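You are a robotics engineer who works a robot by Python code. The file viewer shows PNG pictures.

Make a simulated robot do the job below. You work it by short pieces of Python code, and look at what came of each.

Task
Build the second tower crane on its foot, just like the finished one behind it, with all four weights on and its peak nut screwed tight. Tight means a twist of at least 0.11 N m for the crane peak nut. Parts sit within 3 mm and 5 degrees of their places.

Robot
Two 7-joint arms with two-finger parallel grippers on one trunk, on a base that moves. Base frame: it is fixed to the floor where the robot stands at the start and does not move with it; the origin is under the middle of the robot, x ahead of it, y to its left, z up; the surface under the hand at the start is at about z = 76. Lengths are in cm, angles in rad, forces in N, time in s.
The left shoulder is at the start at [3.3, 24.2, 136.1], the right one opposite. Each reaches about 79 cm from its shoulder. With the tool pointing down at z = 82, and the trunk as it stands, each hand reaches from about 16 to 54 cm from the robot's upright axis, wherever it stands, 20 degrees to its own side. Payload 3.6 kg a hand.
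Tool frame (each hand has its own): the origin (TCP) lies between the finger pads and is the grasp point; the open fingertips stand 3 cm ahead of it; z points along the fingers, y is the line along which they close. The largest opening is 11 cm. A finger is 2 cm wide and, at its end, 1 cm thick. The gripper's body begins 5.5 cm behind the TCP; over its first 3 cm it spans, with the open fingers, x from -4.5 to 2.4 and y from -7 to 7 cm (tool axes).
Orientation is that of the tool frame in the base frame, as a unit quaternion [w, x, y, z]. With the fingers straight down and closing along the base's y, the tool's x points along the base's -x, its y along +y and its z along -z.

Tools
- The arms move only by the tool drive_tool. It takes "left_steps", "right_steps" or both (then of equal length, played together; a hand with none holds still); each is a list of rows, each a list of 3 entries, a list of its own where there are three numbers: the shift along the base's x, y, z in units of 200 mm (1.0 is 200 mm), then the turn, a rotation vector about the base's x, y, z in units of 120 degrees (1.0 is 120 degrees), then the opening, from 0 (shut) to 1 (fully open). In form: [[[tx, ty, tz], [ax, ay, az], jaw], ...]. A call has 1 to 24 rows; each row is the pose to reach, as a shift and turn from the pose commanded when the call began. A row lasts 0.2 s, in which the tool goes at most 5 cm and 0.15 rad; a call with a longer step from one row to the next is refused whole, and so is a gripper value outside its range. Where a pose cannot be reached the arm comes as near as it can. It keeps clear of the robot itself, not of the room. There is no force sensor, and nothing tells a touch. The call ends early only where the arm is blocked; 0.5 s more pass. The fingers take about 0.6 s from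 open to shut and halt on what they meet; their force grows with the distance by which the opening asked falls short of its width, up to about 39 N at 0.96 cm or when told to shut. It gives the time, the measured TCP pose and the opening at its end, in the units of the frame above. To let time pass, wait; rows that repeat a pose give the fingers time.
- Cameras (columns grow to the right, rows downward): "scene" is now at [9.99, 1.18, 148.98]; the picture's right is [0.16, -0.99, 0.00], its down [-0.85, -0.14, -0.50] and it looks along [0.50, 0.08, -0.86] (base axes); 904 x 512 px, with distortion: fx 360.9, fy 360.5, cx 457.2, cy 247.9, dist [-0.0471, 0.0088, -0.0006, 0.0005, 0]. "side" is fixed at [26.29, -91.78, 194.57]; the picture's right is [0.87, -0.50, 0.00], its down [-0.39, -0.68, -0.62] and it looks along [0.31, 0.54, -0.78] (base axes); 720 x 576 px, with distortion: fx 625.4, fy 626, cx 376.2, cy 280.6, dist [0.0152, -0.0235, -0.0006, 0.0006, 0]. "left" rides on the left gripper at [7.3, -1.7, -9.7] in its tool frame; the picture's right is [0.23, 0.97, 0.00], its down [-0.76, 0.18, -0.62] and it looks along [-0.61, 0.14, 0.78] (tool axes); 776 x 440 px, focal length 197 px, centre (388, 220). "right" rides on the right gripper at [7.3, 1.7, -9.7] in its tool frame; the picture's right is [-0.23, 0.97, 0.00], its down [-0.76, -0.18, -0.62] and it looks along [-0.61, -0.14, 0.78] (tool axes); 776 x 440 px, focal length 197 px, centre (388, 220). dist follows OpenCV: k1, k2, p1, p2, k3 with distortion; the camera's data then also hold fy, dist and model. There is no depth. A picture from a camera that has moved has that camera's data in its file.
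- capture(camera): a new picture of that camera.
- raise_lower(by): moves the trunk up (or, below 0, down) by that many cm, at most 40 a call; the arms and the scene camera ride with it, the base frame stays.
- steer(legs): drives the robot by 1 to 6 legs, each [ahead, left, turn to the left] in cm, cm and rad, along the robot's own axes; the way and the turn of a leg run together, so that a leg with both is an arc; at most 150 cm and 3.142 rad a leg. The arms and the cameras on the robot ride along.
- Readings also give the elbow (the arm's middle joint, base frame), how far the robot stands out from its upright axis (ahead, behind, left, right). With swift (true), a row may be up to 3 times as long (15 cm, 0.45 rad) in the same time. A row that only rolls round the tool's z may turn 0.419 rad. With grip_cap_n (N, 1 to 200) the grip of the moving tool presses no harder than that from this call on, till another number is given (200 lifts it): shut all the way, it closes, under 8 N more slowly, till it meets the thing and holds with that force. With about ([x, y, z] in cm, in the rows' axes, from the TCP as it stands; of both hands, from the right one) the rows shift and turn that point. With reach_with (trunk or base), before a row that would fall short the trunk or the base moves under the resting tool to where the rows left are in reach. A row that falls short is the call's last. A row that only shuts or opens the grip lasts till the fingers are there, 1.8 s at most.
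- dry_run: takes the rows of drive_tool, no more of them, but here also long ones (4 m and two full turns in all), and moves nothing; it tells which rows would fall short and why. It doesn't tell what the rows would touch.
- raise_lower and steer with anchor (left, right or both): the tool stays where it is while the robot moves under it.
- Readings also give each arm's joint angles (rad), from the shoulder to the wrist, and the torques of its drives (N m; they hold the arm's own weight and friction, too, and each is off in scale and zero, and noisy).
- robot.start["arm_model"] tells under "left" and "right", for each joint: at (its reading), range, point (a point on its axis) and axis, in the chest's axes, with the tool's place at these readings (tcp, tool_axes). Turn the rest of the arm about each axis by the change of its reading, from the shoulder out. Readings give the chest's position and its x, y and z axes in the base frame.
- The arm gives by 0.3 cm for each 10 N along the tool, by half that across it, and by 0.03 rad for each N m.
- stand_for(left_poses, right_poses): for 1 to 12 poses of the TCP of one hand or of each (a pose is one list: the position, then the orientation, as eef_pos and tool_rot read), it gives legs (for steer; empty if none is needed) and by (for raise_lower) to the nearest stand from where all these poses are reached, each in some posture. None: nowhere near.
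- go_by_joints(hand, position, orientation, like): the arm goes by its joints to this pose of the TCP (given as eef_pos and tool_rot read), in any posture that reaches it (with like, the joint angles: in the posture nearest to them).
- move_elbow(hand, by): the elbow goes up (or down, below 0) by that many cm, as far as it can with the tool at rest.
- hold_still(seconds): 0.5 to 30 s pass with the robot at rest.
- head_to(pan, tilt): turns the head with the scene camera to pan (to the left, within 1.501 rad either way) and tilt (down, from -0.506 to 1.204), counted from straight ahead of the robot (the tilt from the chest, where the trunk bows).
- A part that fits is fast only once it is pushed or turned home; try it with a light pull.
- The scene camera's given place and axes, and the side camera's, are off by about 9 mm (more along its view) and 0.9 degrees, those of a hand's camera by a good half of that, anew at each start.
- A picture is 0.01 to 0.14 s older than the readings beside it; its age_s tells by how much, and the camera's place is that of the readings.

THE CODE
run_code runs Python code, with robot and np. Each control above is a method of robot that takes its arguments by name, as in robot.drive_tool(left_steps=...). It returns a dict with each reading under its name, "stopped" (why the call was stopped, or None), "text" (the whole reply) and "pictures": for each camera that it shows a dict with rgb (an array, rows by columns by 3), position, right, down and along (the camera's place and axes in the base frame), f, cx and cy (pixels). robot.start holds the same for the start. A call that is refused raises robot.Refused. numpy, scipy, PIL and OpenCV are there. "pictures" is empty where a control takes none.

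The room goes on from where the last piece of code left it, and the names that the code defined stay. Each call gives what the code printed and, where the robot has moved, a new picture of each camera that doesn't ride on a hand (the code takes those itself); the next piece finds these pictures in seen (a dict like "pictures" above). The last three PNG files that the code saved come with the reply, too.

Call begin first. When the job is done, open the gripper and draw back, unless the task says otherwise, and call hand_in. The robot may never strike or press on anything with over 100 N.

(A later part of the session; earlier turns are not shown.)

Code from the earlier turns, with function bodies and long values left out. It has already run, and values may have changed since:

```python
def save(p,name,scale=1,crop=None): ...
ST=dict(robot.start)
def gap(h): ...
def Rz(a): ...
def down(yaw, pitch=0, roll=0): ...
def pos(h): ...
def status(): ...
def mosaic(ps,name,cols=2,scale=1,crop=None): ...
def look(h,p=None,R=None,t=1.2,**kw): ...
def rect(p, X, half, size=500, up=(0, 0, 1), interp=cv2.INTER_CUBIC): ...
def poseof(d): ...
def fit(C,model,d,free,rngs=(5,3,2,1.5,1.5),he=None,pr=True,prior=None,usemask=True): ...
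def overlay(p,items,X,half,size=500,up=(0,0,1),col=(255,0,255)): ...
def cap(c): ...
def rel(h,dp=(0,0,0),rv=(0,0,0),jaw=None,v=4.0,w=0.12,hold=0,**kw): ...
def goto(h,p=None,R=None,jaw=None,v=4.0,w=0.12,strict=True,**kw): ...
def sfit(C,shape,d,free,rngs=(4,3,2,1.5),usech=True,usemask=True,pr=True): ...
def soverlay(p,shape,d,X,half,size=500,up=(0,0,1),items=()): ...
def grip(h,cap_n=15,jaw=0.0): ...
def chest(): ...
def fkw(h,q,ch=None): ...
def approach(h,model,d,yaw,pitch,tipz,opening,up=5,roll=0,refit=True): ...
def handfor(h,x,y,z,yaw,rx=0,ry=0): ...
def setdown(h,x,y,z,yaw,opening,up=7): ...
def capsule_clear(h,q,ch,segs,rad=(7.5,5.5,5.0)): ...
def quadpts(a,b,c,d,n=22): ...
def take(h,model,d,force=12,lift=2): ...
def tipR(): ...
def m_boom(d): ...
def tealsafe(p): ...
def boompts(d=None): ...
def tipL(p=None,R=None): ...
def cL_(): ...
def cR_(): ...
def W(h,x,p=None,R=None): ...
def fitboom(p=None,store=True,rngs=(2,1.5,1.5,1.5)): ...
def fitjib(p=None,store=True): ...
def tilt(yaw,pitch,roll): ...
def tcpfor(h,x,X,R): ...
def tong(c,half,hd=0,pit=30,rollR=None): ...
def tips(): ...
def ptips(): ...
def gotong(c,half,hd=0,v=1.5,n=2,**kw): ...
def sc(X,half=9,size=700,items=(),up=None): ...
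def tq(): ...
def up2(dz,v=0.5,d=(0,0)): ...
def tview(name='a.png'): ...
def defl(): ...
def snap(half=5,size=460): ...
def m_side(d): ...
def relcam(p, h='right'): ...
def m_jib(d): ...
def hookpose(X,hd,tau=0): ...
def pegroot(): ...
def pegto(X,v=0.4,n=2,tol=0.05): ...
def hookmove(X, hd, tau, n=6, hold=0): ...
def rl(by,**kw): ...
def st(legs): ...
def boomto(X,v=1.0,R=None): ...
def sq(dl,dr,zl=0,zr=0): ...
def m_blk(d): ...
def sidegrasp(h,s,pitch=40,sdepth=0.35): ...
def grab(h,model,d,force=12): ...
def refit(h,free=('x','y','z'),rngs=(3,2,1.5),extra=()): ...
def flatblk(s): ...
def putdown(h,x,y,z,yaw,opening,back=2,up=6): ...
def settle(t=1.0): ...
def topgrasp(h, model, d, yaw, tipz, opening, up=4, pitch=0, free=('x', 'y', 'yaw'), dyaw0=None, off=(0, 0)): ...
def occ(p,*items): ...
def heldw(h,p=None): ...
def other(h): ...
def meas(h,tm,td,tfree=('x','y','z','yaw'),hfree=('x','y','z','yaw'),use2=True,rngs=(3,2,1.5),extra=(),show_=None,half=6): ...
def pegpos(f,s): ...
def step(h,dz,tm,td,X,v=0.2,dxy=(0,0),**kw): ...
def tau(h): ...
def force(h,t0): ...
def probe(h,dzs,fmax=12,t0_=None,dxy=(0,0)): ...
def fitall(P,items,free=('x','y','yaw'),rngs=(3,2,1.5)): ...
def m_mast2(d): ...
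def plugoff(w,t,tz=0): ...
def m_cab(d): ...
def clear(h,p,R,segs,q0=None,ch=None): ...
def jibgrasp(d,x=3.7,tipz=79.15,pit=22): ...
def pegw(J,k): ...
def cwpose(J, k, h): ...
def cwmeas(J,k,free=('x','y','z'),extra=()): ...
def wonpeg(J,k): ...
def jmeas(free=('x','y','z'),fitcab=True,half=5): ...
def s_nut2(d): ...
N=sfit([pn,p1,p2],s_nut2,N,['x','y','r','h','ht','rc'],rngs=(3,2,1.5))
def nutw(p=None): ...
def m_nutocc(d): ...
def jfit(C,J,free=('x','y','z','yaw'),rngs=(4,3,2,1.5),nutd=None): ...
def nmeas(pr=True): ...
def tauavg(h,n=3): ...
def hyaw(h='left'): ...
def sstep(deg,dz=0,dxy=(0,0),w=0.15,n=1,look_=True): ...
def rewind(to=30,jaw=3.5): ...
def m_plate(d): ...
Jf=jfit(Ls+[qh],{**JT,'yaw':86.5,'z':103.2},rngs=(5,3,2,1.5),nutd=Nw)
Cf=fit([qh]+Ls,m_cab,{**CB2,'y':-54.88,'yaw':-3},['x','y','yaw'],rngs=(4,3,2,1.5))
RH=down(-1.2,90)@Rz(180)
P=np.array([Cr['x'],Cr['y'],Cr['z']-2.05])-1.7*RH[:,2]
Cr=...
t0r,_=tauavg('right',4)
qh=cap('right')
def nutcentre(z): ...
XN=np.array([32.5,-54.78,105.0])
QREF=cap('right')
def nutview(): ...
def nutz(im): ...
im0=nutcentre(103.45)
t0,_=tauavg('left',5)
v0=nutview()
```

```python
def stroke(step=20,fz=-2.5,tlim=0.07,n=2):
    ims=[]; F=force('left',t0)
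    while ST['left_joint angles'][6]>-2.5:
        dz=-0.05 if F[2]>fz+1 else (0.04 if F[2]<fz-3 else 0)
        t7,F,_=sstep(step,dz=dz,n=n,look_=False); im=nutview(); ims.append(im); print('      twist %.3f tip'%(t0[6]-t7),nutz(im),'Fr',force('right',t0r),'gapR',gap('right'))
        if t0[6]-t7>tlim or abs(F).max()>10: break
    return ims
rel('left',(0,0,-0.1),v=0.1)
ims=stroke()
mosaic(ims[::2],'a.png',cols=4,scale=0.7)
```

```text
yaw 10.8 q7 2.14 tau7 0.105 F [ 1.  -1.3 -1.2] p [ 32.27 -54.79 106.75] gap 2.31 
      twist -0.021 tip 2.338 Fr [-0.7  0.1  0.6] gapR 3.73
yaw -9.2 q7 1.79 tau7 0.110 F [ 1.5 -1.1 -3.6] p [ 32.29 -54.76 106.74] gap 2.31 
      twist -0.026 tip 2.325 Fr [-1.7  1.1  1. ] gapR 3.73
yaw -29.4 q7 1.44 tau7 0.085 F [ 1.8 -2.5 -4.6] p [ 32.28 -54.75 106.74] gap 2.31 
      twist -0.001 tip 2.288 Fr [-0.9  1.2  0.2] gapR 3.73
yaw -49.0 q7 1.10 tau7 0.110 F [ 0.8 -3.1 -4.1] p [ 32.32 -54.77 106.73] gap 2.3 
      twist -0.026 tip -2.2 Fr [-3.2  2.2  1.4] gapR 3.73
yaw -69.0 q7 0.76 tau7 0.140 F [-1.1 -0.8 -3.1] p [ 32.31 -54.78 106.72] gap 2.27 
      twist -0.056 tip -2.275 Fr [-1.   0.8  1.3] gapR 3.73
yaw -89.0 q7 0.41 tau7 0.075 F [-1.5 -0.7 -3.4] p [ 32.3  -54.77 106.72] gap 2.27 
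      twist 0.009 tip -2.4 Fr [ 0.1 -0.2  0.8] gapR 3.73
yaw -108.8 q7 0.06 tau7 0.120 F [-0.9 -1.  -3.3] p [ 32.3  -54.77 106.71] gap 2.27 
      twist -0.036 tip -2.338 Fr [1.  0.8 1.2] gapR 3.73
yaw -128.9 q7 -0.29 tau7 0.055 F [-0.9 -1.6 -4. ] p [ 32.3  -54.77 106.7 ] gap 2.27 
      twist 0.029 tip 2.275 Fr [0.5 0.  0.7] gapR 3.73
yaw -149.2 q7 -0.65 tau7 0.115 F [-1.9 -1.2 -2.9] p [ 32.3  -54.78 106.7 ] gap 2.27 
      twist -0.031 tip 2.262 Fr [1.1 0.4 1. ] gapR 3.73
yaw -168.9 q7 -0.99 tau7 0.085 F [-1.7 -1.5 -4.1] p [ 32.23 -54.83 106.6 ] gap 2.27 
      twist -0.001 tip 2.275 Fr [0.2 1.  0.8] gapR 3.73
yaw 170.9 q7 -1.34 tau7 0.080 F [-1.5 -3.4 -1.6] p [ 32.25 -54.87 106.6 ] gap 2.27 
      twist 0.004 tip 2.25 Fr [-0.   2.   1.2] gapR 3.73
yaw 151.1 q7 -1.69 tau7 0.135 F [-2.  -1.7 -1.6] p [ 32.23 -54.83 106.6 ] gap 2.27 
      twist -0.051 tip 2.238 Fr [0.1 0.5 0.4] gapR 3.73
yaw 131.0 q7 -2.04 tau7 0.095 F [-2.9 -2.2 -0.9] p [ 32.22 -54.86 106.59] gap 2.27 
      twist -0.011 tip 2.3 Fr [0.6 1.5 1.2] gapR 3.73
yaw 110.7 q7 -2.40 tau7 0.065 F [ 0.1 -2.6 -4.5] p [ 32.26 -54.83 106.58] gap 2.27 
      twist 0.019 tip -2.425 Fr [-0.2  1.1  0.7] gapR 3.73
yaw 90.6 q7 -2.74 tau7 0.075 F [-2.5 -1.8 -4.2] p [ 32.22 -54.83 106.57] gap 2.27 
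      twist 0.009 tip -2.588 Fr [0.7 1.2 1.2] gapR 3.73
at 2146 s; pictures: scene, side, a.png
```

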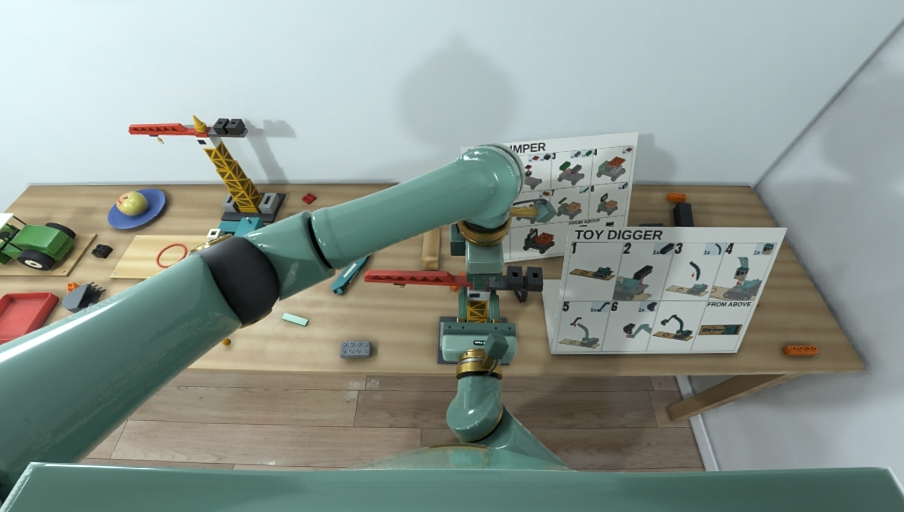

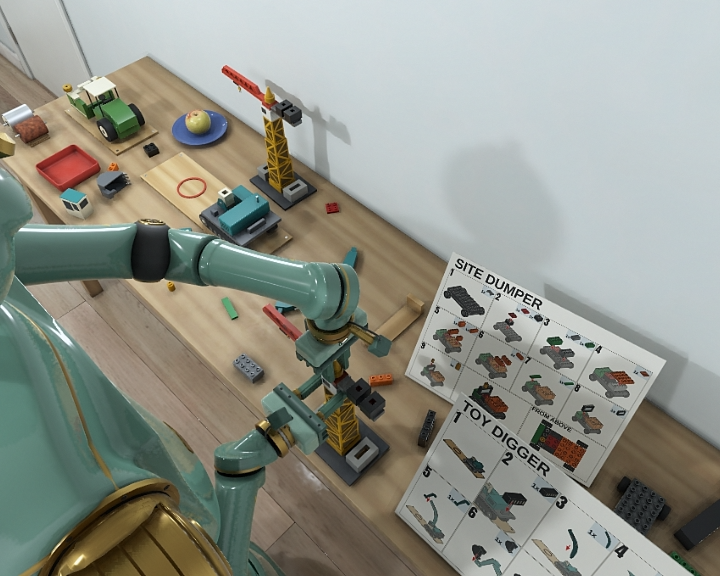

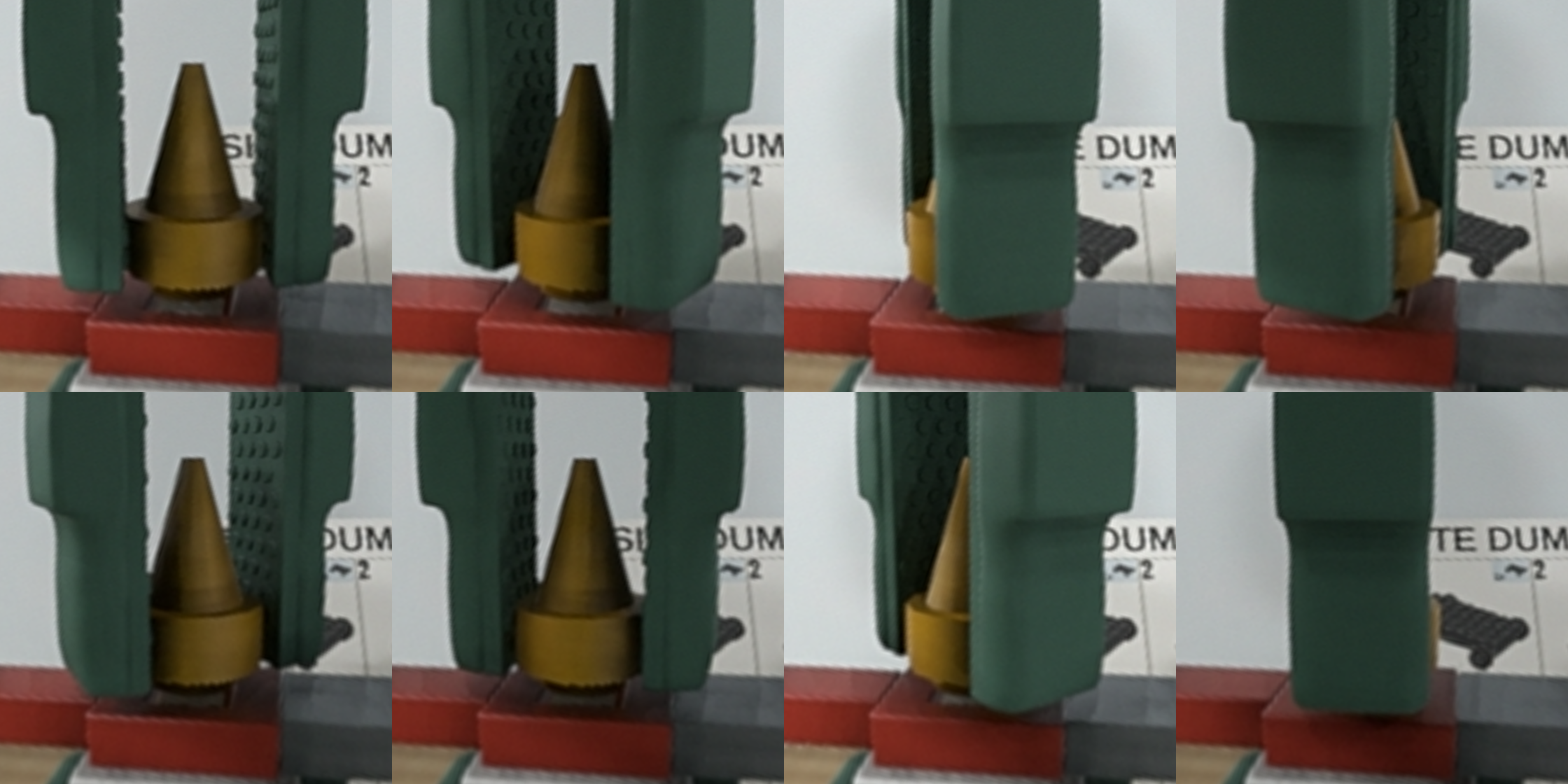

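```python
def rewind2(up=0.1):
    rel('left',(0,0,0.1),v=0.1); settle(0.5); print('F',force('left',t0))
    rel('left',jaw=3.5/11,hold=2); settle(0.5)
    q7=ST['left_joint angles'][6]; rel('left',(0,0,up),(0,0,2.5-q7),w=0.25); settle(0.7)
rewind2()
im0=nutcentre(103.35); t0,_=tauavg('left',6); print(t0); v0=nutview(); print('tip',nutz(v0),pos('left'))
rel('left',jaw=2.8/11,hold=2); grip('left',15); print('F',force('left',t0),force('right',t0r))
rel('left',(0,0,-0.08),v=0.1)
ims=stroke()
mosaic([v0]+ims[1::2],'a.png',cols=4,scale=0.7)
```

```text
F [-0.7 -2.2 -2. ]
{'x': 32.341, 'y': -54.783, 'yaw': 86.976} n 151 med [0.17]
nut-tcp [-0.031  0.032 -3.31 ] hub-tcp [-0.02   0.033 -3.431]
[13.997 -3.075  5.358  3.11  -0.035  0.067  0.088]
tip 2.275 [ 32.38  -54.843 106.55 ]
gap 2.41
F [ 1.6 -1.4 -1.4] [0.4 1.3 0.5]
yaw 11.7 q7 2.15 tau7 0.110 F [ 0.9 -1.4 -3.3] p [ 32.38 -54.82 106.58] gap 2.41 
      twist -0.022 tip 2.25 Fr [-2.2  1.   1.1] gapR 3.73
yaw -8.7 q7 1.80 tau7 0.080 F [ 1.8 -2.2 -4.4] p [ 32.36 -54.8  106.58] gap 2.41 
      twist 0.008 tip 2.238 Fr [-1.8  1.3  0.5] gapR 3.73
yaw -28.8 q7 1.45 tau7 0.090 F [ 0.1 -0.9 -3.6] p [ 32.28 -54.8  106.43] gap 2.4 
      twist -0.002 tip 2.212 Fr [-1.2  0.8  1.3] gapR 3.73
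yaw -48.3 q7 1.11 tau7 0.120 F [-1.4 -1.2 -1.9] p [ 32.24 -54.78 106.43] gap 2.4 
      twist -0.032 tip 2.262 Fr [1.3 0.4 0.7] gapR 3.73
yaw -68.3 q7 0.77 tau7 0.110 F [-2.  -0.9 -1.5] p [ 32.24 -54.79 106.42] gap 2.4 
      twist -0.022 tip -2.375 Fr [1.2 1.  0.6] gapR 3.73
yaw -88.6 q7 0.42 tau7 0.085 F [-1.4 -2.6 -1. ] p [ 32.24 -54.84 106.42] gap 2.4 
      twist 0.003 tip -2.488 Fr [0.9 2.5 0.3] gapR 3.73
yaw -108.3 q7 0.07 tau7 0.145 F [-0.  -1.7 -1.5] p [ 32.3  -54.8  106.41] gap 2.4 
      twist -0.057 tip -2.4 Fr [-0.5  1.5  0.6] gapR 3.73
yaw -128.6 q7 -0.29 tau7 0.065 F [-1.  -1.  -3.6] p [ 32.32 -54.79 106.4 ] gap 2.4 
      twist 0.023 tip 2.2 Fr [-1.5  1.1  0.8] gapR 3.73
yaw -148.6 q7 -0.63 tau7 0.120 F [-1.9 -0.2 -1.4] p [ 32.27 -54.79 106.4 ] gap 2.4 
      twist -0.032 tip 2.2 Fr [2.1 0.7 0.2] gapR 3.73
yaw -168.5 q7 -0.98 tau7 0.075 F [-2.6 -1.3 -3.8] p [ 32.24 -54.81 106.39] gap 2.4 
      twist 0.013 tip 2.2 Fr [2.5 1.4 1.1] gapR 3.73
yaw 171.7 q7 -1.33 tau7 0.070 F [-0.5 -2.3 -5. ] p [ 32.29 -54.83 106.38] gap 2.4 
      twist 0.018 tip 2.175 Fr [1.2 0.9 1.2] gapR 3.73
yaw 151.6 q7 -1.67 tau7 0.060 F [-3.2 -0.4 -1.5] p [ 32.22 -54.82 106.39] gap 2.4 
      twist 0.028 tip 2.162 Fr [ 2.8 -0.2  0.7] gapR 3.73
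yaw 131.4 q7 -2.03 tau7 0.110 F [-2.1 -1.3 -3.9] p [ 32.26 -54.87 106.62] gap 2.4 
      twist -0.022 tip 2.2 Fr [1.6 0.9 1.4] gapR 3.73
yaw 111.4 q7 -2.38 tau7 0.075 F [-0.3 -2.4 -4.5] p [ 32.28 -54.89 106.61] gap 2.4 
      twist 0.013 tip -2.45 Fr [-1.5  1.1  2.2] gapR 3.73
yaw 91.4 q7 -2.73 tau7 0.115 F [-0.5  0.1 -0.9] p [ 32.3  -54.86 106.61] gap 2.4 
      twist -0.027 tip -2.588 Fr [-1.  -0.1  1.3] gapR 3.73
at 2189 s; pictures: scene, side, a.png
```

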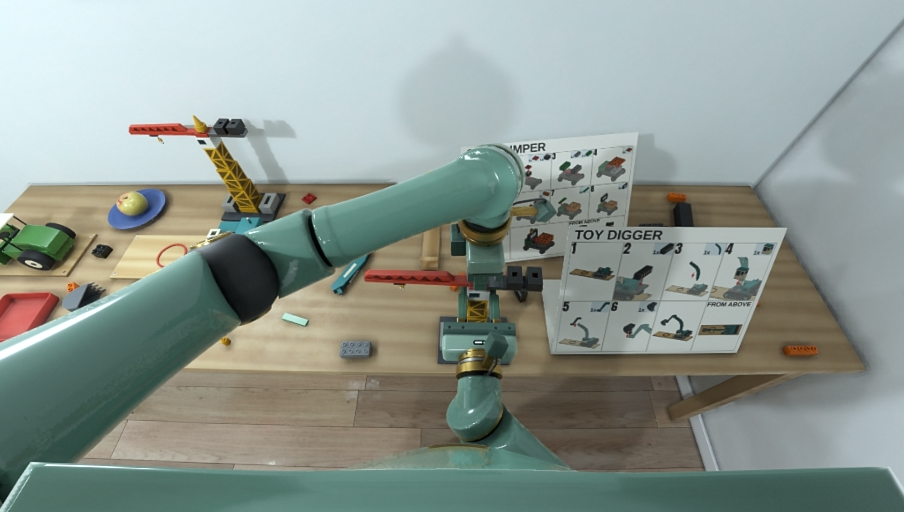

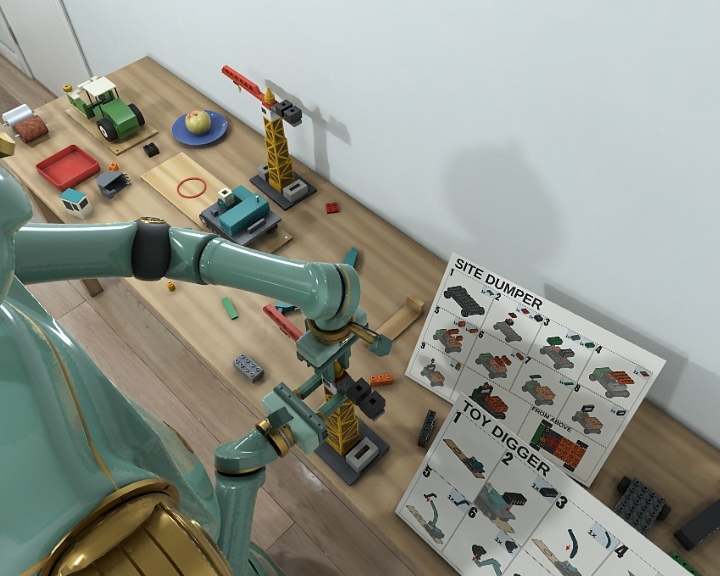

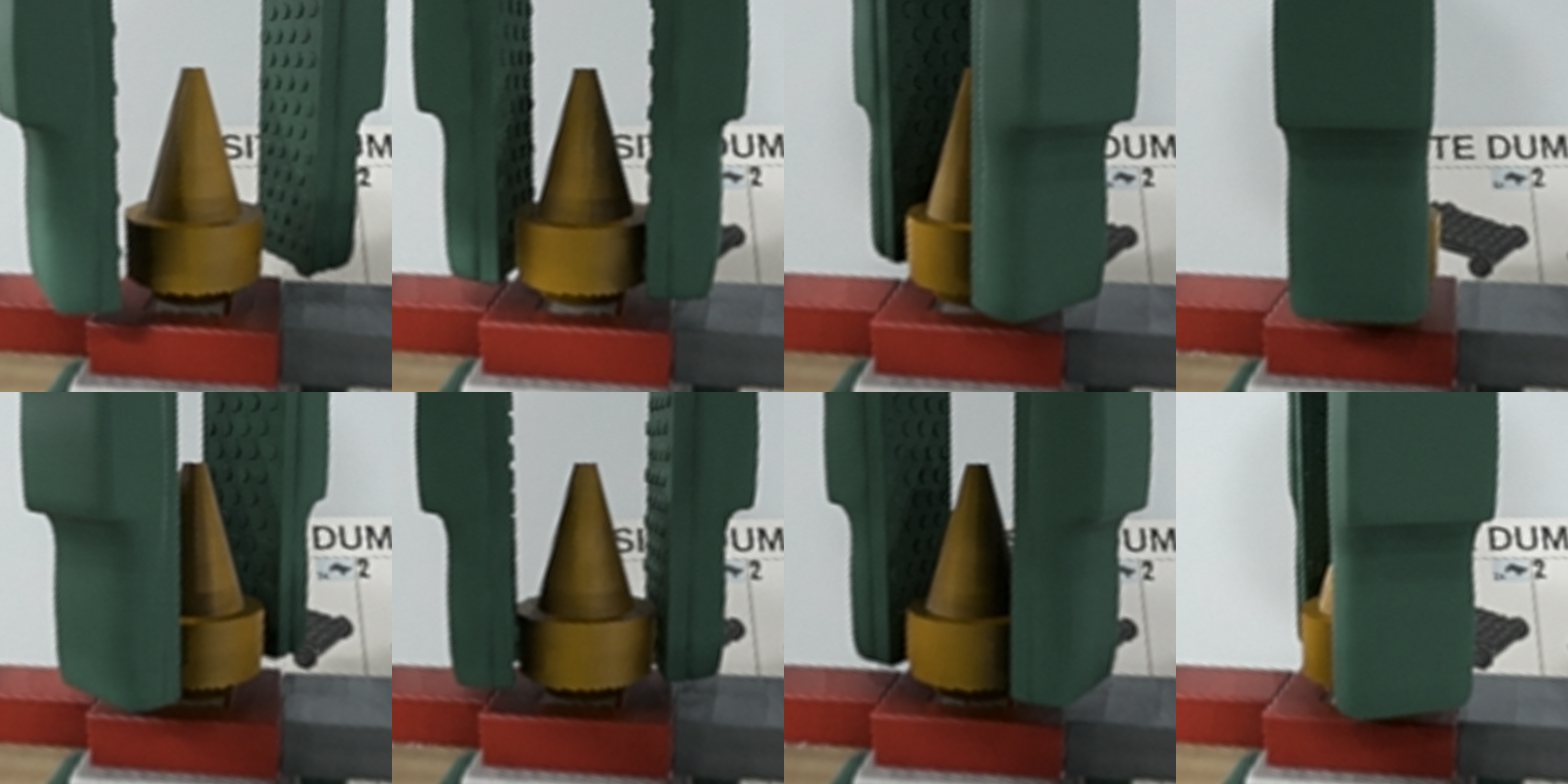

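```python
rewind2(up=0.22)
im0=nutcentre(103.27); t0,_=tauavg('left',6); print(t0); v0=nutview(); print('tip',nutz(v0),pos('left'))
rel('left',jaw=2.8/11,hold=2); grip('left',15); print('F',force('left',t0),force('right',t0r))
rel('left',(0,0,-0.05),v=0.1)
ims=stroke(step=15,fz=-2.0,tlim=0.06)
mosaic([v0]+ims[::-3][::-1],'a.png',cols=4,scale=0.7)
```

```text
F [-2.7  0.1  1.9]
{'x': 32.404, 'y': -54.884, 'yaw': 86.887} n 146 med [0.16]
nut-tcp [ 0.01  -0.019 -3.438] hub-tcp [ 0.031 -0.028 -3.479]
[13.91  -2.817  5.587  2.938 -0.05   0.053  0.095]
tip 2.175 [ 32.333 -54.86  106.65 ]
gap 2.42
F [ 1.3 -0.6 -1.5] [-1.2  0.7  0.2]
yaw 16.0 q7 2.23 tau7 0.100 F [ 1.4 -0.6  1.5] p [ 32.36 -54.85 106.68] gap 2.42 
      twist -0.005 tip 2.175 Fr [-0.5 -0.  -0.9] gapR 3.73
yaw 1.1 q7 1.97 tau7 0.140 F [ 1.8 -1.5 -1.7] p [ 32.33 -54.83 106.67] gap 2.42 
      twist -0.045 tip 2.15 Fr [-1.3  1.  -0.1] gapR 3.73
yaw -13.7 q7 1.72 tau7 0.115 F [ 1.3 -0.9 -1.2] p [ 32.35 -54.8  106.66] gap 2.42 
      twist -0.020 tip 2.138 Fr [-1.4  0.1 -0.2] gapR 3.73
yaw -28.8 q7 1.45 tau7 0.075 F [ 1.9 -2.3 -1.2] p [ 32.38 -54.82 106.66] gap 2.42 
      twist 0.020 tip 2.112 Fr [-1.7  0.8  0.6] gapR 3.73
yaw -43.9 q7 1.19 tau7 0.075 F [ 1.4 -3.6 -1.4] p [ 32.38 -54.87 106.65] gap 2.42 
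      twist 0.020 tip 2.138 Fr [-1.3  2.3  0. ] gapR 3.73
yaw -58.8 q7 0.93 tau7 0.085 F [ 1.2 -2.8 -1.2] p [ 32.32 -54.81 106.78] gap 2.42 
      twist 0.010 tip -2.2 Fr [-2.   2.4  0.6] gapR 3.73
yaw -73.7 q7 0.67 tau7 0.135 F [-0.6 -3.3 -0.9] p [ 32.27 -54.81 106.78] gap 2.42 
      twist -0.040 tip -2.275 Fr [-0.6  2.1  0.2] gapR 3.73
yaw -88.8 q7 0.41 tau7 0.080 F [-0.6 -3.4 -1.6] p [ 32.28 -54.82 106.77] gap 2.42 
      twist 0.015 tip -2.425 Fr [-0.5  3.2  0. ] gapR 3.73
yaw -103.9 q7 0.15 tau7 0.045 F [-0.8 -3.7 -1.4] p [ 32.36 -54.85 106.7 ] gap 2.42 
      twist 0.050 tip -2.275 Fr [-0.5  2.1 -0. ] gapR 3.73
yaw -118.8 q7 -0.11 tau7 0.065 F [-1.  -0.2 -1.7] p [ 32.21 -54.9  106.7 ] gap 2.38 
      twist 0.030 tip 2.0 Fr [0.5 0.  0.5] gapR 3.73
yaw -133.6 q7 -0.37 tau7 0.065 F [ 1.  -0.2 -1. ] p [ 32.24 -54.95 106.69] gap 2.27 
      twist 0.030 tip 2.088 Fr [-1.4  0.5  0.1] gapR 3.73
yaw -148.8 q7 -0.64 tau7 0.035 F [ 1.4 -0.2 -1.1] p [ 32.25 -54.93 106.69] gap 2.27 
      twist 0.060 tip 2.1 Fr [-1.9  0.6 -0. ] gapR 3.73
at 2224 s; pictures: scene, side, a.png
```

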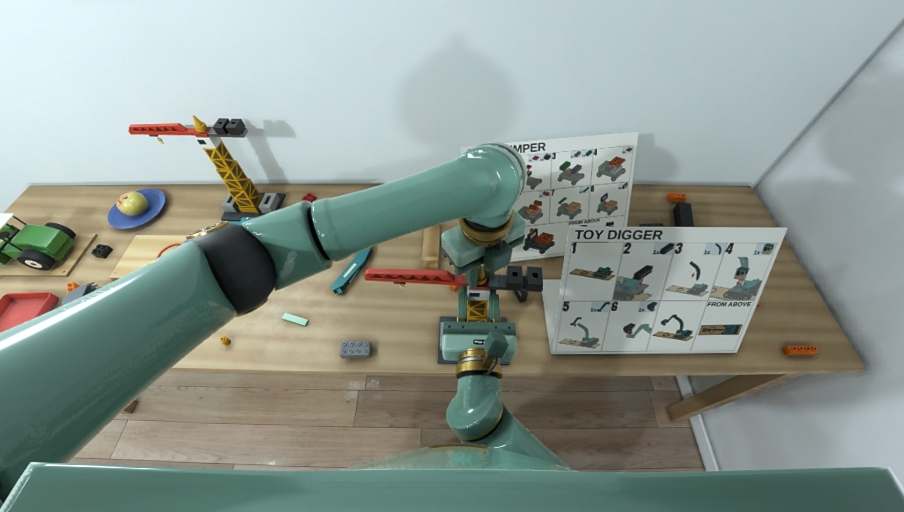

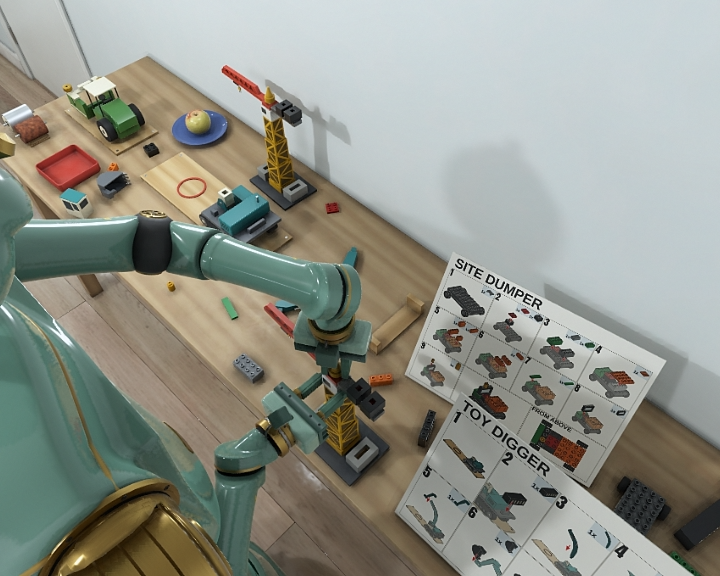

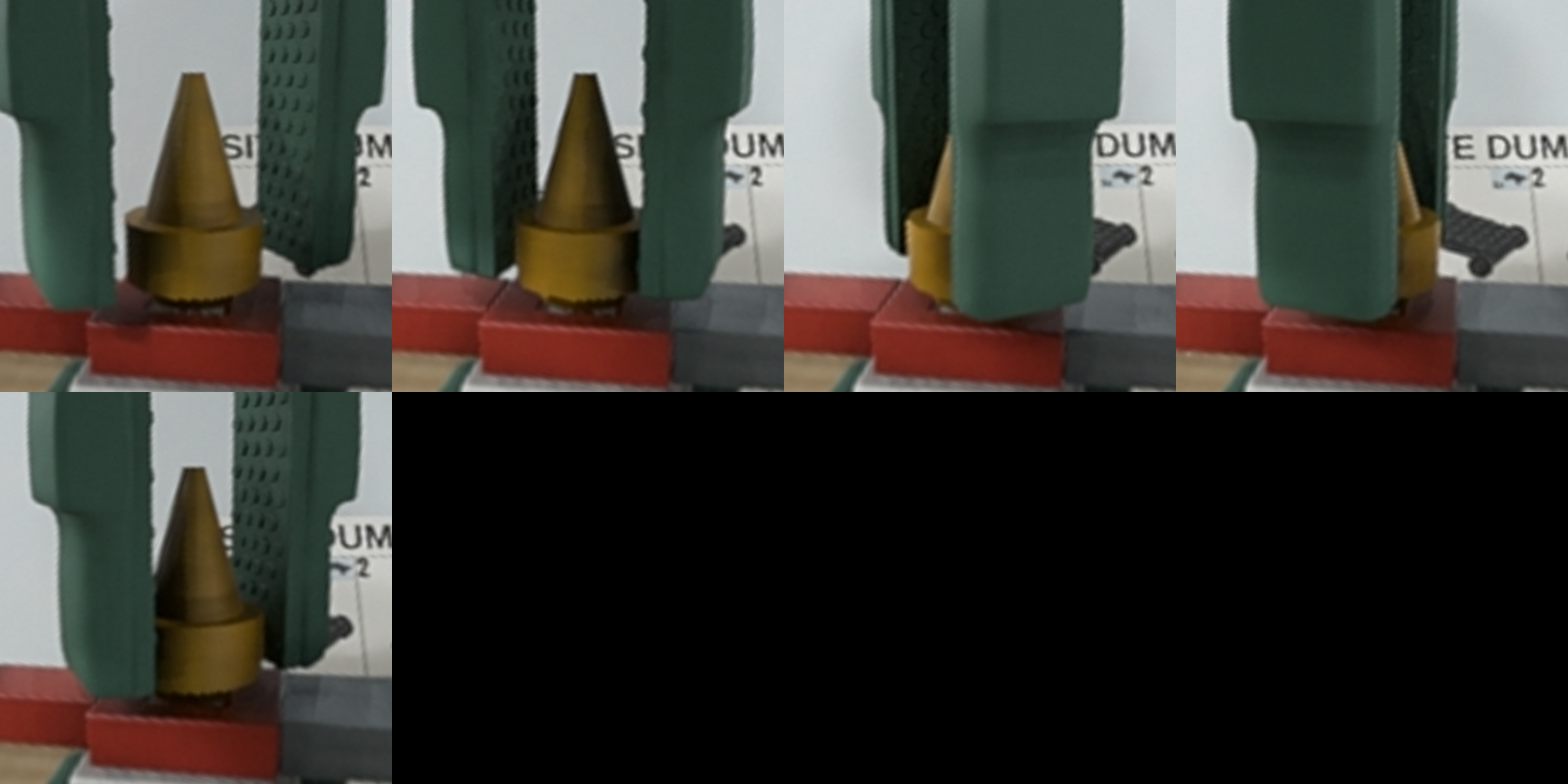

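```python
def wrench(h,dt):
    q=np.array(ST[h+'_joint angles']); pp,RR,pts,ax=fkw(h,q); c=np.array([32.4,-54.85,pp[2]])
    J=np.r_[np.cross(ax,(c-pts)/100).T,ax.T]; Wt=1/np.array([.12,.15,.08,.08,.025,.025,.022])
    return np.linalg.lstsq(J.T*Wt[:,None],dt*Wt,rcond=None)[0]
def both(n=8):
    a=[];b=[]
    for i in range(n): settle(0.5); a.append(tau('left')); b.append(tau('right'))
    a=np.array(a);b=np.array(b)
    tw=0.092-a[:,6].mean()
    print('yaw %.1f twist %.3f +- %.3f'%(hyaw(),tw,a[:,6].std()/np.sqrt(n)),'gap',gap('left'),'FL',force('left',t0),'right wrench',wrench('right',b.mean(0)-t0r).round(2),'tip',nutz(nutview()))
    return tw
grip('left',25); tw=both(10)
for i in range(8):
    if tw>0.12: break
    rel('left',rv=(0,0,-np.radians(5)),w=0.04); tw=both(8)
save(nutview(),'a.png')
```

```text
gap 2.22
yaw -148.7 twist 0.021 +- 0.014 gap 2.22 FL [ 0.8 -0.4 -1.3] right wrench [-1.31  0.41 -0.23 -0.02 -0.11  0.06] tip 2.112
yaw -153.9 twist 0.026 +- 0.012 gap 2.22 FL [ 1.1 -0.5 -1. ] right wrench [-1.66  0.81 -0.84 -0.05 -0.21  0.  ] tip 2.112
yaw -158.7 twist 0.026 +- 0.023 gap 2.22 FL [ 1.8 -0.3 -0.9] right wrench [-1.85  0.18  0.3  -0.01 -0.1   0.08] tip 2.1
yaw -163.5 twist 0.021 +- 0.022 gap 2.22 FL [ 2.2 -1.9 -2.3] right wrench [-1.58  0.35 -0.55 -0.01 -0.18  0.08] tip 2.125
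yaw -168.5 twist 0.018 +- 0.014 gap 2.22 FL [ 0.7 -0.1 -0.6] right wrench [-1.31  0.91 -1.32 -0.04 -0.34 -0.03] tip 2.125
yaw -173.7 twist 0.014 +- 0.014 gap 2.22 FL [ 1.2 -1.  -1.5] right wrench [-0.68  0.41 -0.32 -0.05 -0.07 -0.02] tip 2.1
yaw -178.7 twist 0.046 +- 0.019 gap 2.22 FL [ 1.2 -1.9 -1.7] right wrench [-1.85  1.01  0.01 -0.07 -0.07  0.12] tip 2.1
yaw 176.1 twist 0.063 +- 0.020 gap 2.22 FL [ 1.8 -1.9 -2.1] right wrench [-1.23  0.22  0.33 -0.04  0.03  0.14] tip 2.1
yaw 171.5 twist 0.027 +- 0.019 gap 2.22 FL [ 1.5 -1.3 -1.4] right wrench [-1.5   0.34 -0.01 -0.04  0.    0.06] tip 2.088
at 2270 s; pictures: scene, side, a.png
```

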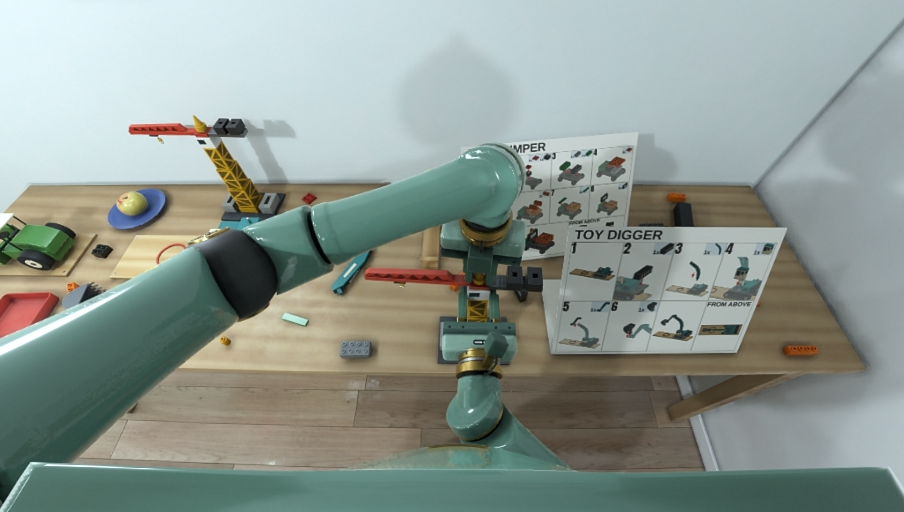

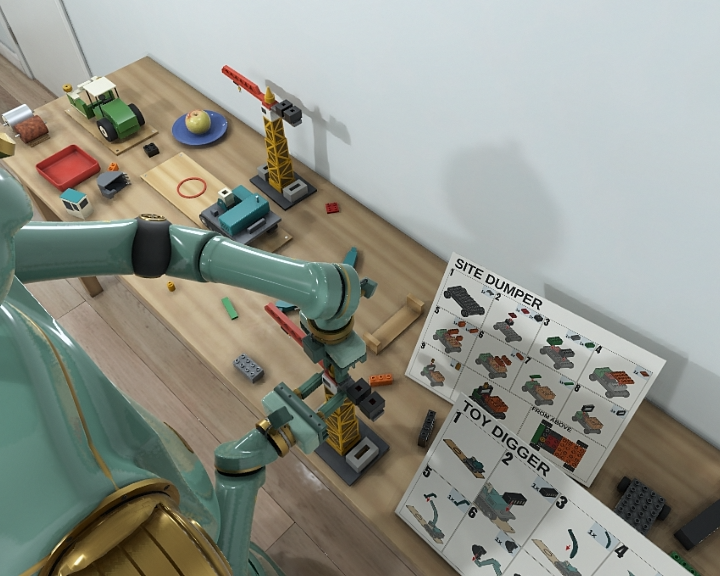

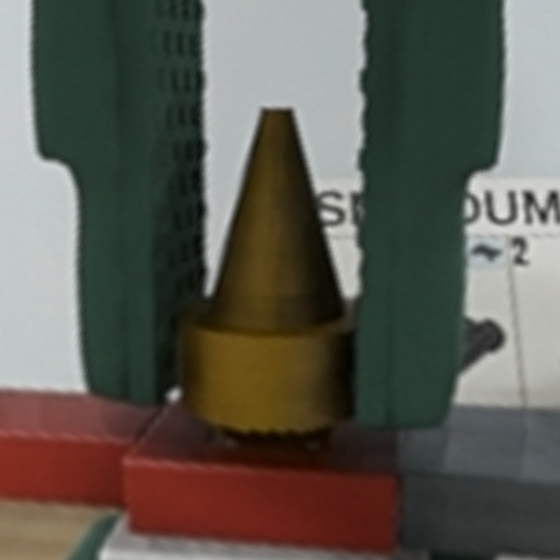

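```python
import time
for i in range(10):
    if tw>0.10 or ST['left_joint angles'][6]<-2.65: break
    w0=time.time(); rel('left',rv=(0,0,-np.radians(8)),w=0.05); tw=both(14)
    if time.time()-w0>40: break
print(time.time()-w0)
save(nutview(),'a.png')
```

```text
yaw 163.1 twist 0.071 +- 0.010 gap 2.22 FL [ 1.6 -3.9 -2.4] right wrench [-1.28  1.93  0.64 -0.14  0.19  0.12] tip 2.075
yaw 155.3 twist 0.041 +- 0.012 gap 2.22 FL [ 1.3 -2.6 -1.3] right wrench [-1.3   2.05 -1.23  0.03 -0.33 -0.07] tip 2.05
yaw 147.4 twist 0.034 +- 0.019 gap 2.22 FL [ 1.7 -2.6 -2.2] right wrench [-1.11  1.29 -0.25 -0.08 -0.11  0.07] tip 2.075
yaw 139.2 twist 0.051 +- 0.013 gap 2.22 FL [ 0.4 -1.5 -0.3] right wrench [-1.43  1.49  0.03 -0.06 -0.09  0.05] tip 2.075
yaw 131.3 twist 0.070 +- 0.010 gap 2.22 FL [-1.1 -3.1 -1.6] right wrench [-0.24  2.16 -0.3  -0.06 -0.1   0.1 ] tip -2.162
yaw 123.8 twist 0.342 +- 0.009 gap 2.25 FL [-2.4 -1.5 -0.7] right wrench [ 0.58  1.93  0.42 -0.07 -0.11  0.24] tip -2.225
27.28853178024292
at 2319 s; pictures: scene, side, a.png
```

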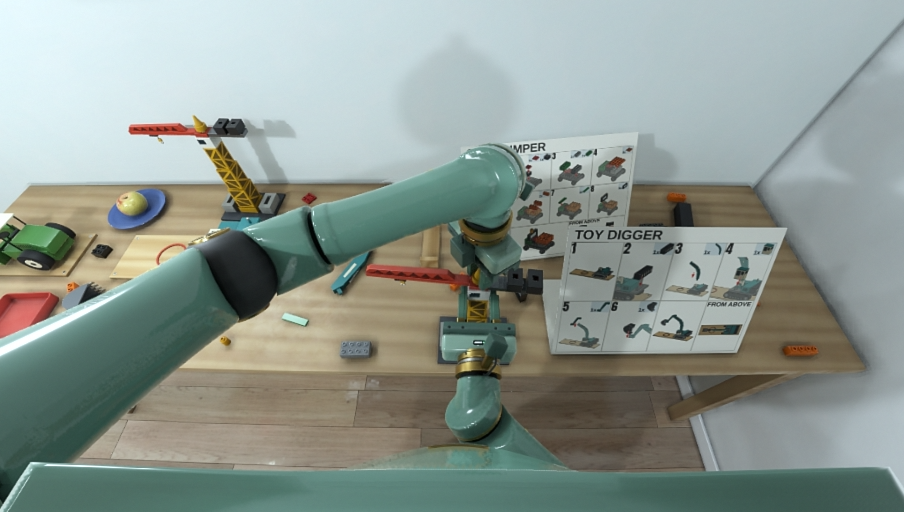

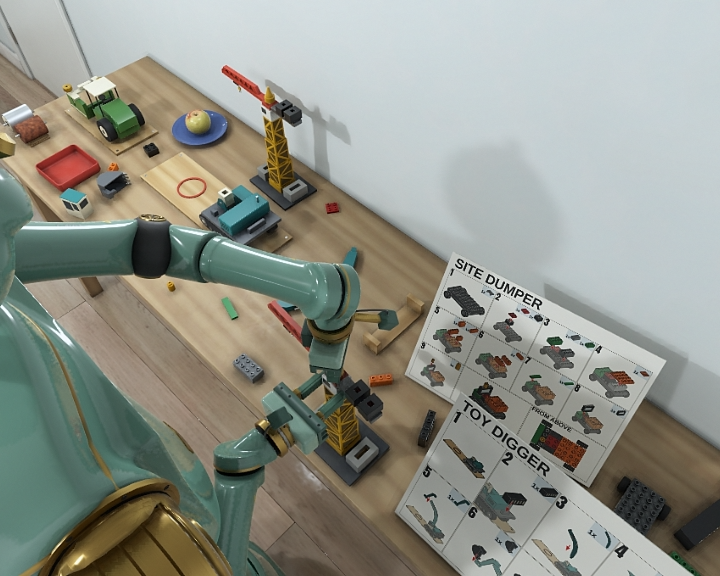

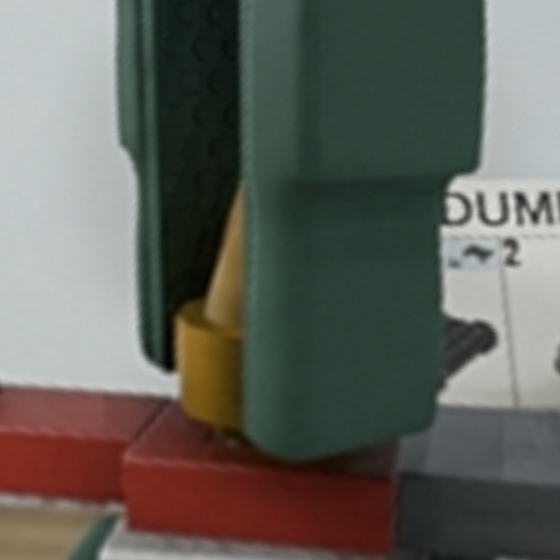

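```python
v1=nutview(); qA=cap('right')
rel('left',jaw=3.6/11,hold=2); settle(0.8); v2=nutview(); qB=cap('right')
tw=both(8)
rel('left',(0,0,0.3),v=0.3)
Ls=[]
for k in range(4):
    rel('left',rv=(0,0,np.radians(60)),w=0.2); settle(0.6); Ls.append(cap('left'))
Nw={**N,'x':32.35,'y':-54.85,'z':103.2}
best=None
for y0 in(82,84,86):
    J_=jfit(Ls,{**Jf,'yaw':y0},rngs=(5,3,2,1.5),nutd=Nw)
Jg=J_
mosaic([overlay(l,[(m_jib,Jg)],poseof(Jg)[0],12,600) for l in Ls]+[v1,v2],'a.png',cols=3); status()
```

```text
yaw 123.4 twist -0.019 +- 0.009 gap 3.65 FL [-0.2 -0.5 -0.6] right wrench [ 0.33 -0.48  0.01  0.01 -0.02  0.09] tip 2.175
{'x': 32.327, 'y': -54.798, 'z': 103.066, 'yaw': 81.818} n 904 med [0.31 0.28 0.55 0.63]
{'x': 32.19, 'y': -54.769, 'z': 103.329, 'yaw': 83.702} n 1309 med [0.43 0.56 0.52 0.63]
{'x': 32.391, 'y': -54.817, 'z': 103.394, 'yaw': 87.126} n 1874 med [0.11 0.25 0.41 0.16]
t 2333.8 robot [ -7.723 -51.325  -0.442] chest [ -7.061 -51.381 141.54 ] travel [-52.9, 23.4]
left [ 32.308 -54.874 106.88 ] z [ 0.001  0.006 -1.   ] y [-0.055  0.998  0.006] gap 3.65 elbow [ 22.059 -27.857 126.07 ] q [1.056, 0.075, -1.391, 1.438, 1.677, -1.986, 2.012]
right [ 30.707 -54.708 100.2  ] z [ 1.   -0.02 -0.  ] y [-0.02  -1.     0.001] gap 3.73 elbow [ -7.293 -73.824 110.48 ] q [-0.112, 0.01, -0.775, 1.412, -1.635, -0.984, -0.96]
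at 2334 s; pictures: scene, side, a.png
```

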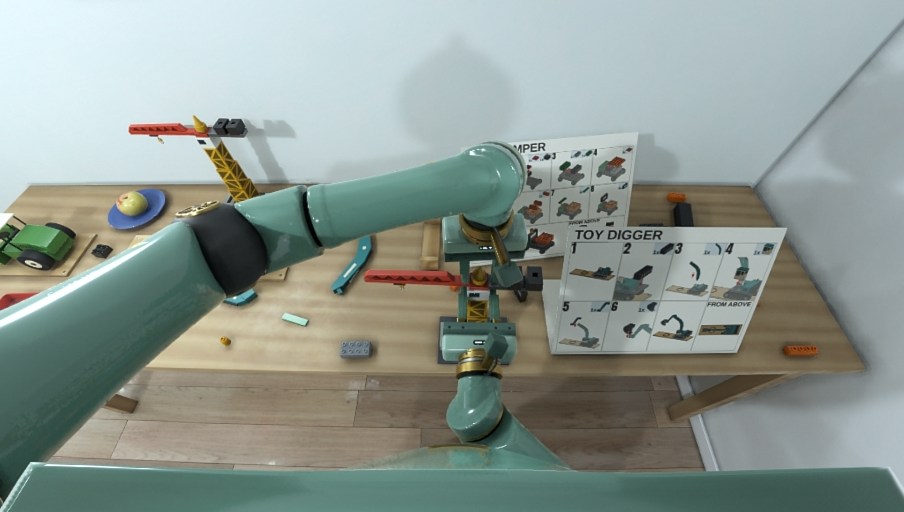

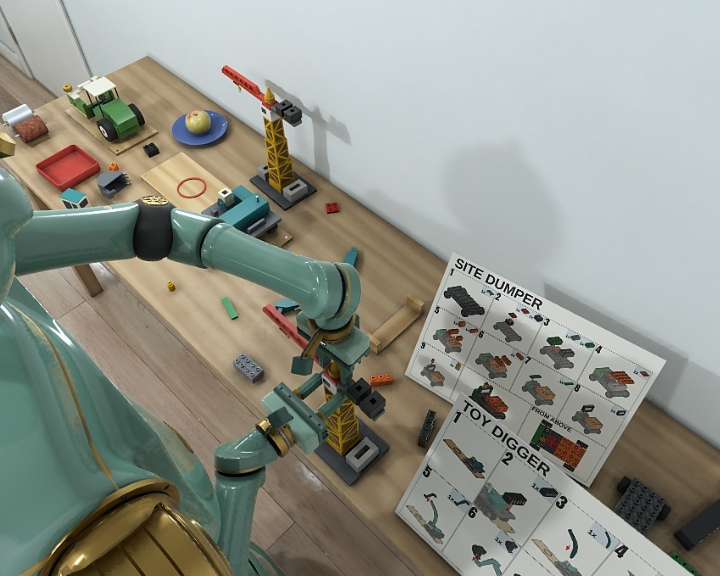

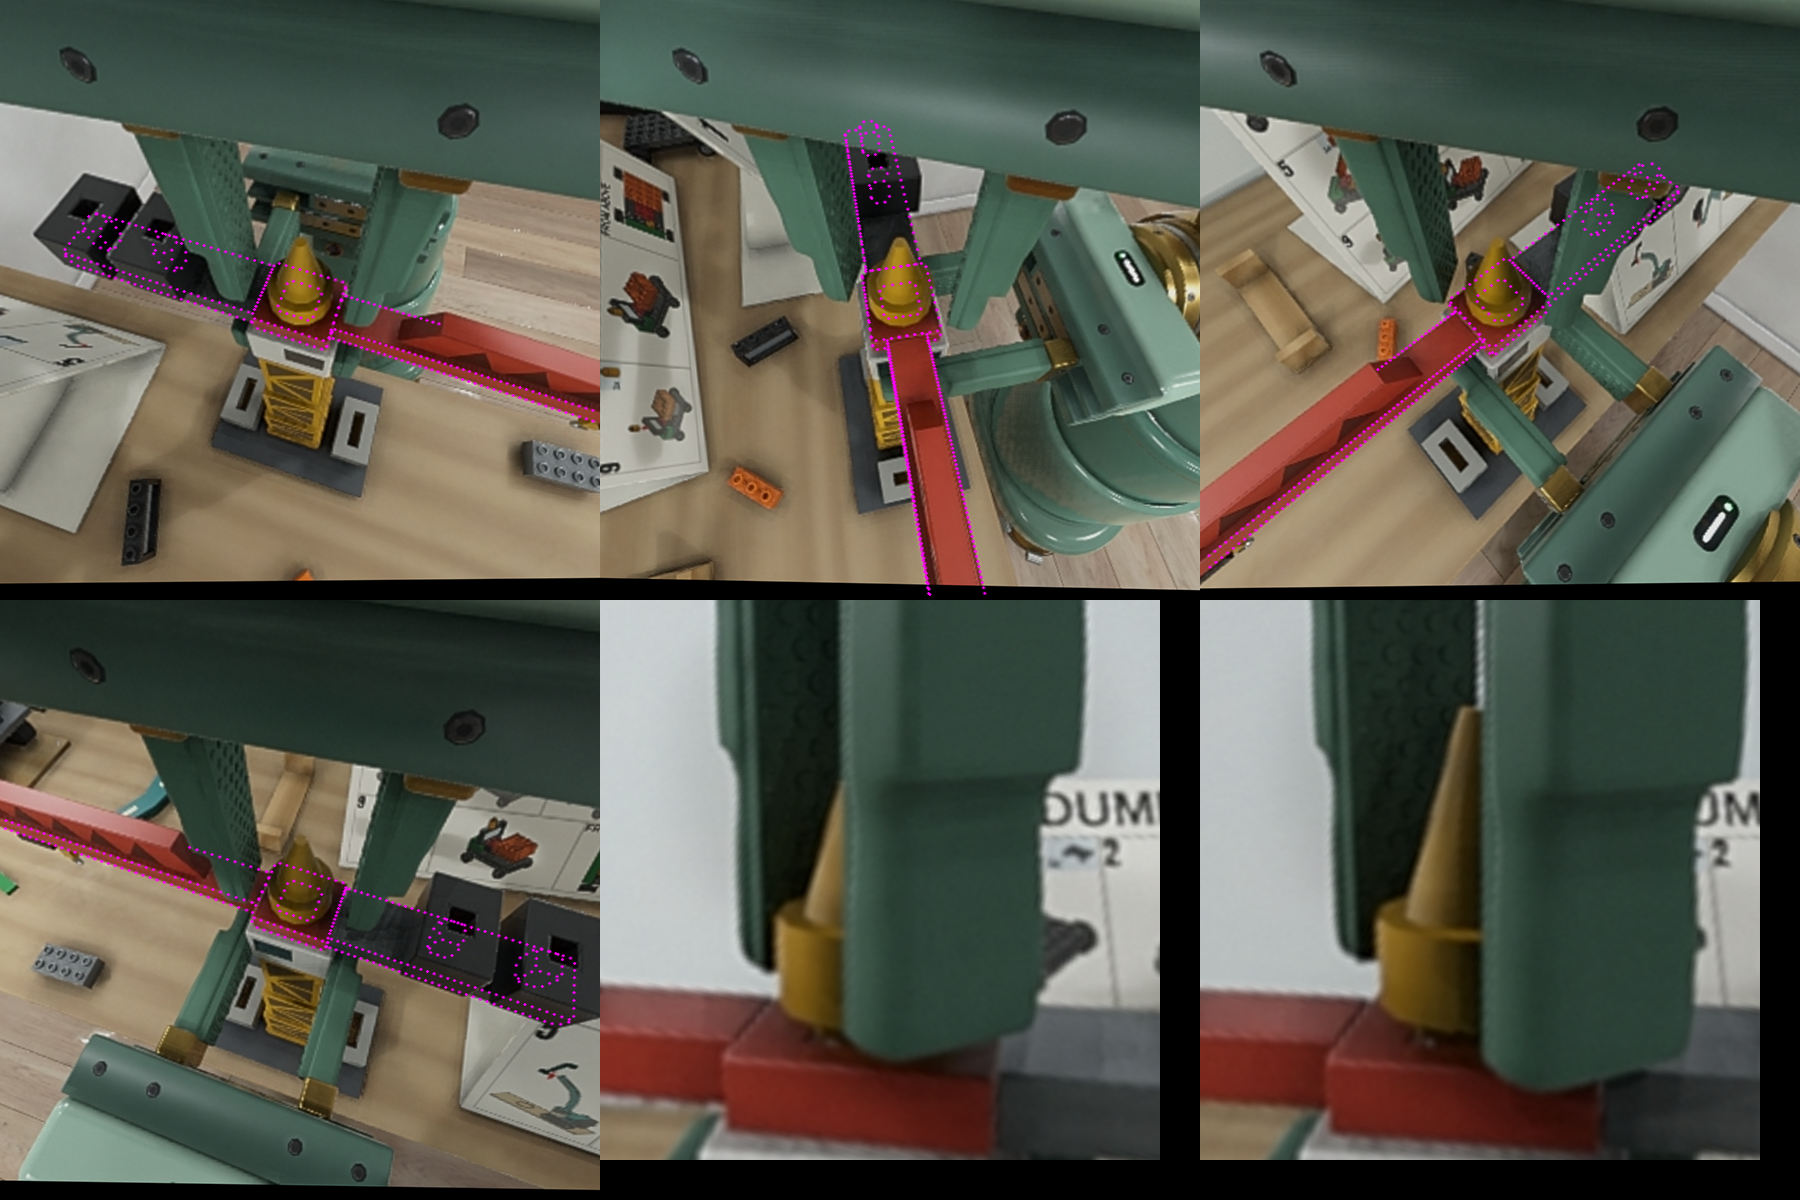

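```python
for nm,q_ in(('loaded',qA),('released',qB)):
    occ(q_,(m_jib,Jg)); c_=fit([q_],m_cab,{**Cr,'yaw':-2.5},['y','z','yaw'],rngs=(3,2,1.5))
    j_=jfit([q_],{**Jg,'x':32.52,'y':-54.75,'z':103.1,'yaw':85.5},('y','z','yaw'),rngs=(6,4,3,2,1.5),nutd=Nw)
print(hyaw())
rel('left',rv=(0,0,-np.radians(hyaw()+360-127)),w=0.2); rel('left',(0,0,-0.25),v=0.2); settle(0.6); print(hyaw(),pos('left'))
t0,_=tauavg('left',12); print(t0)
rel('left',jaw=2.8/11,hold=2); grip('left',6); grip('left',25); tw=both(12)
for i in range(5):
    if tw<-0.115: break
    rel('left',rv=(0,0,np.radians(1.3)),w=0.02); tw=both(12)
save(nutview(),'a.png')
```

```text
{'y': -54.782, 'z': 102.136, 'yaw': -3.014} n 77 med [0.27]
{'y': -54.874, 'z': 103.15, 'yaw': 83.134} n 417 med [0.33]
{'y': -54.74, 'z': 102.132, 'yaw': -1.829} n 75 med [0.21]
{'y': -54.728, 'z': 103.141, 'yaw': 86.889} n 432 med [0.23]
3.148842934351939
126.99998553260959 [ 32.253 -54.815 106.69 ]
[13.573 -3.383  5.077  3.512 -0.083  0.04   0.101]
gap 2.34
gap 2.28
yaw 127.1 twist 0.015 +- 0.005 gap 2.27 FL [-3.1 -0.2 -1.1] right wrench [ 2.37  0.2   0.29 -0.01  0.02 -0.02] tip -2.162
yaw 128.2 twist 0.009 +- 0.009 gap 2.26 FL [-1.1 -2.6 -0.9] right wrench [ 1.25  2.13  0.16 -0.09 -0.   -0.05] tip -2.312
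yaw 129.4 twist -0.006 +- 0.010 gap 2.25 FL [-2.9 -0.1  2.2] right wrench [ 2.71  0.86 -1.78 -0.02 -0.15 -0.16] tip -0.638
yaw 130.7 twist -0.019 +- 0.013 gap 2.25 FL [-1.5 -1.3  1.8] right wrench [ 1.63  0.33 -1.27 -0.02  0.02  0.01] tip 2.062
yaw 131.9 twist -0.043 +- 0.013 gap 2.26 FL [-2.6 -1.  -1.6] right wrench [ 2.37  1.31  0.66 -0.05  0.11 -0.11] tip 2.125
yaw 133.5 twist 0.000 +- 0.012 gap 2.26 FL [-3.  -0.9  2.3] right wrench [ 2.26  1.06 -0.83 -0.03  0.1  -0.06] tip 2.125
at 2391 s; pictures: scene, side, a.png
```

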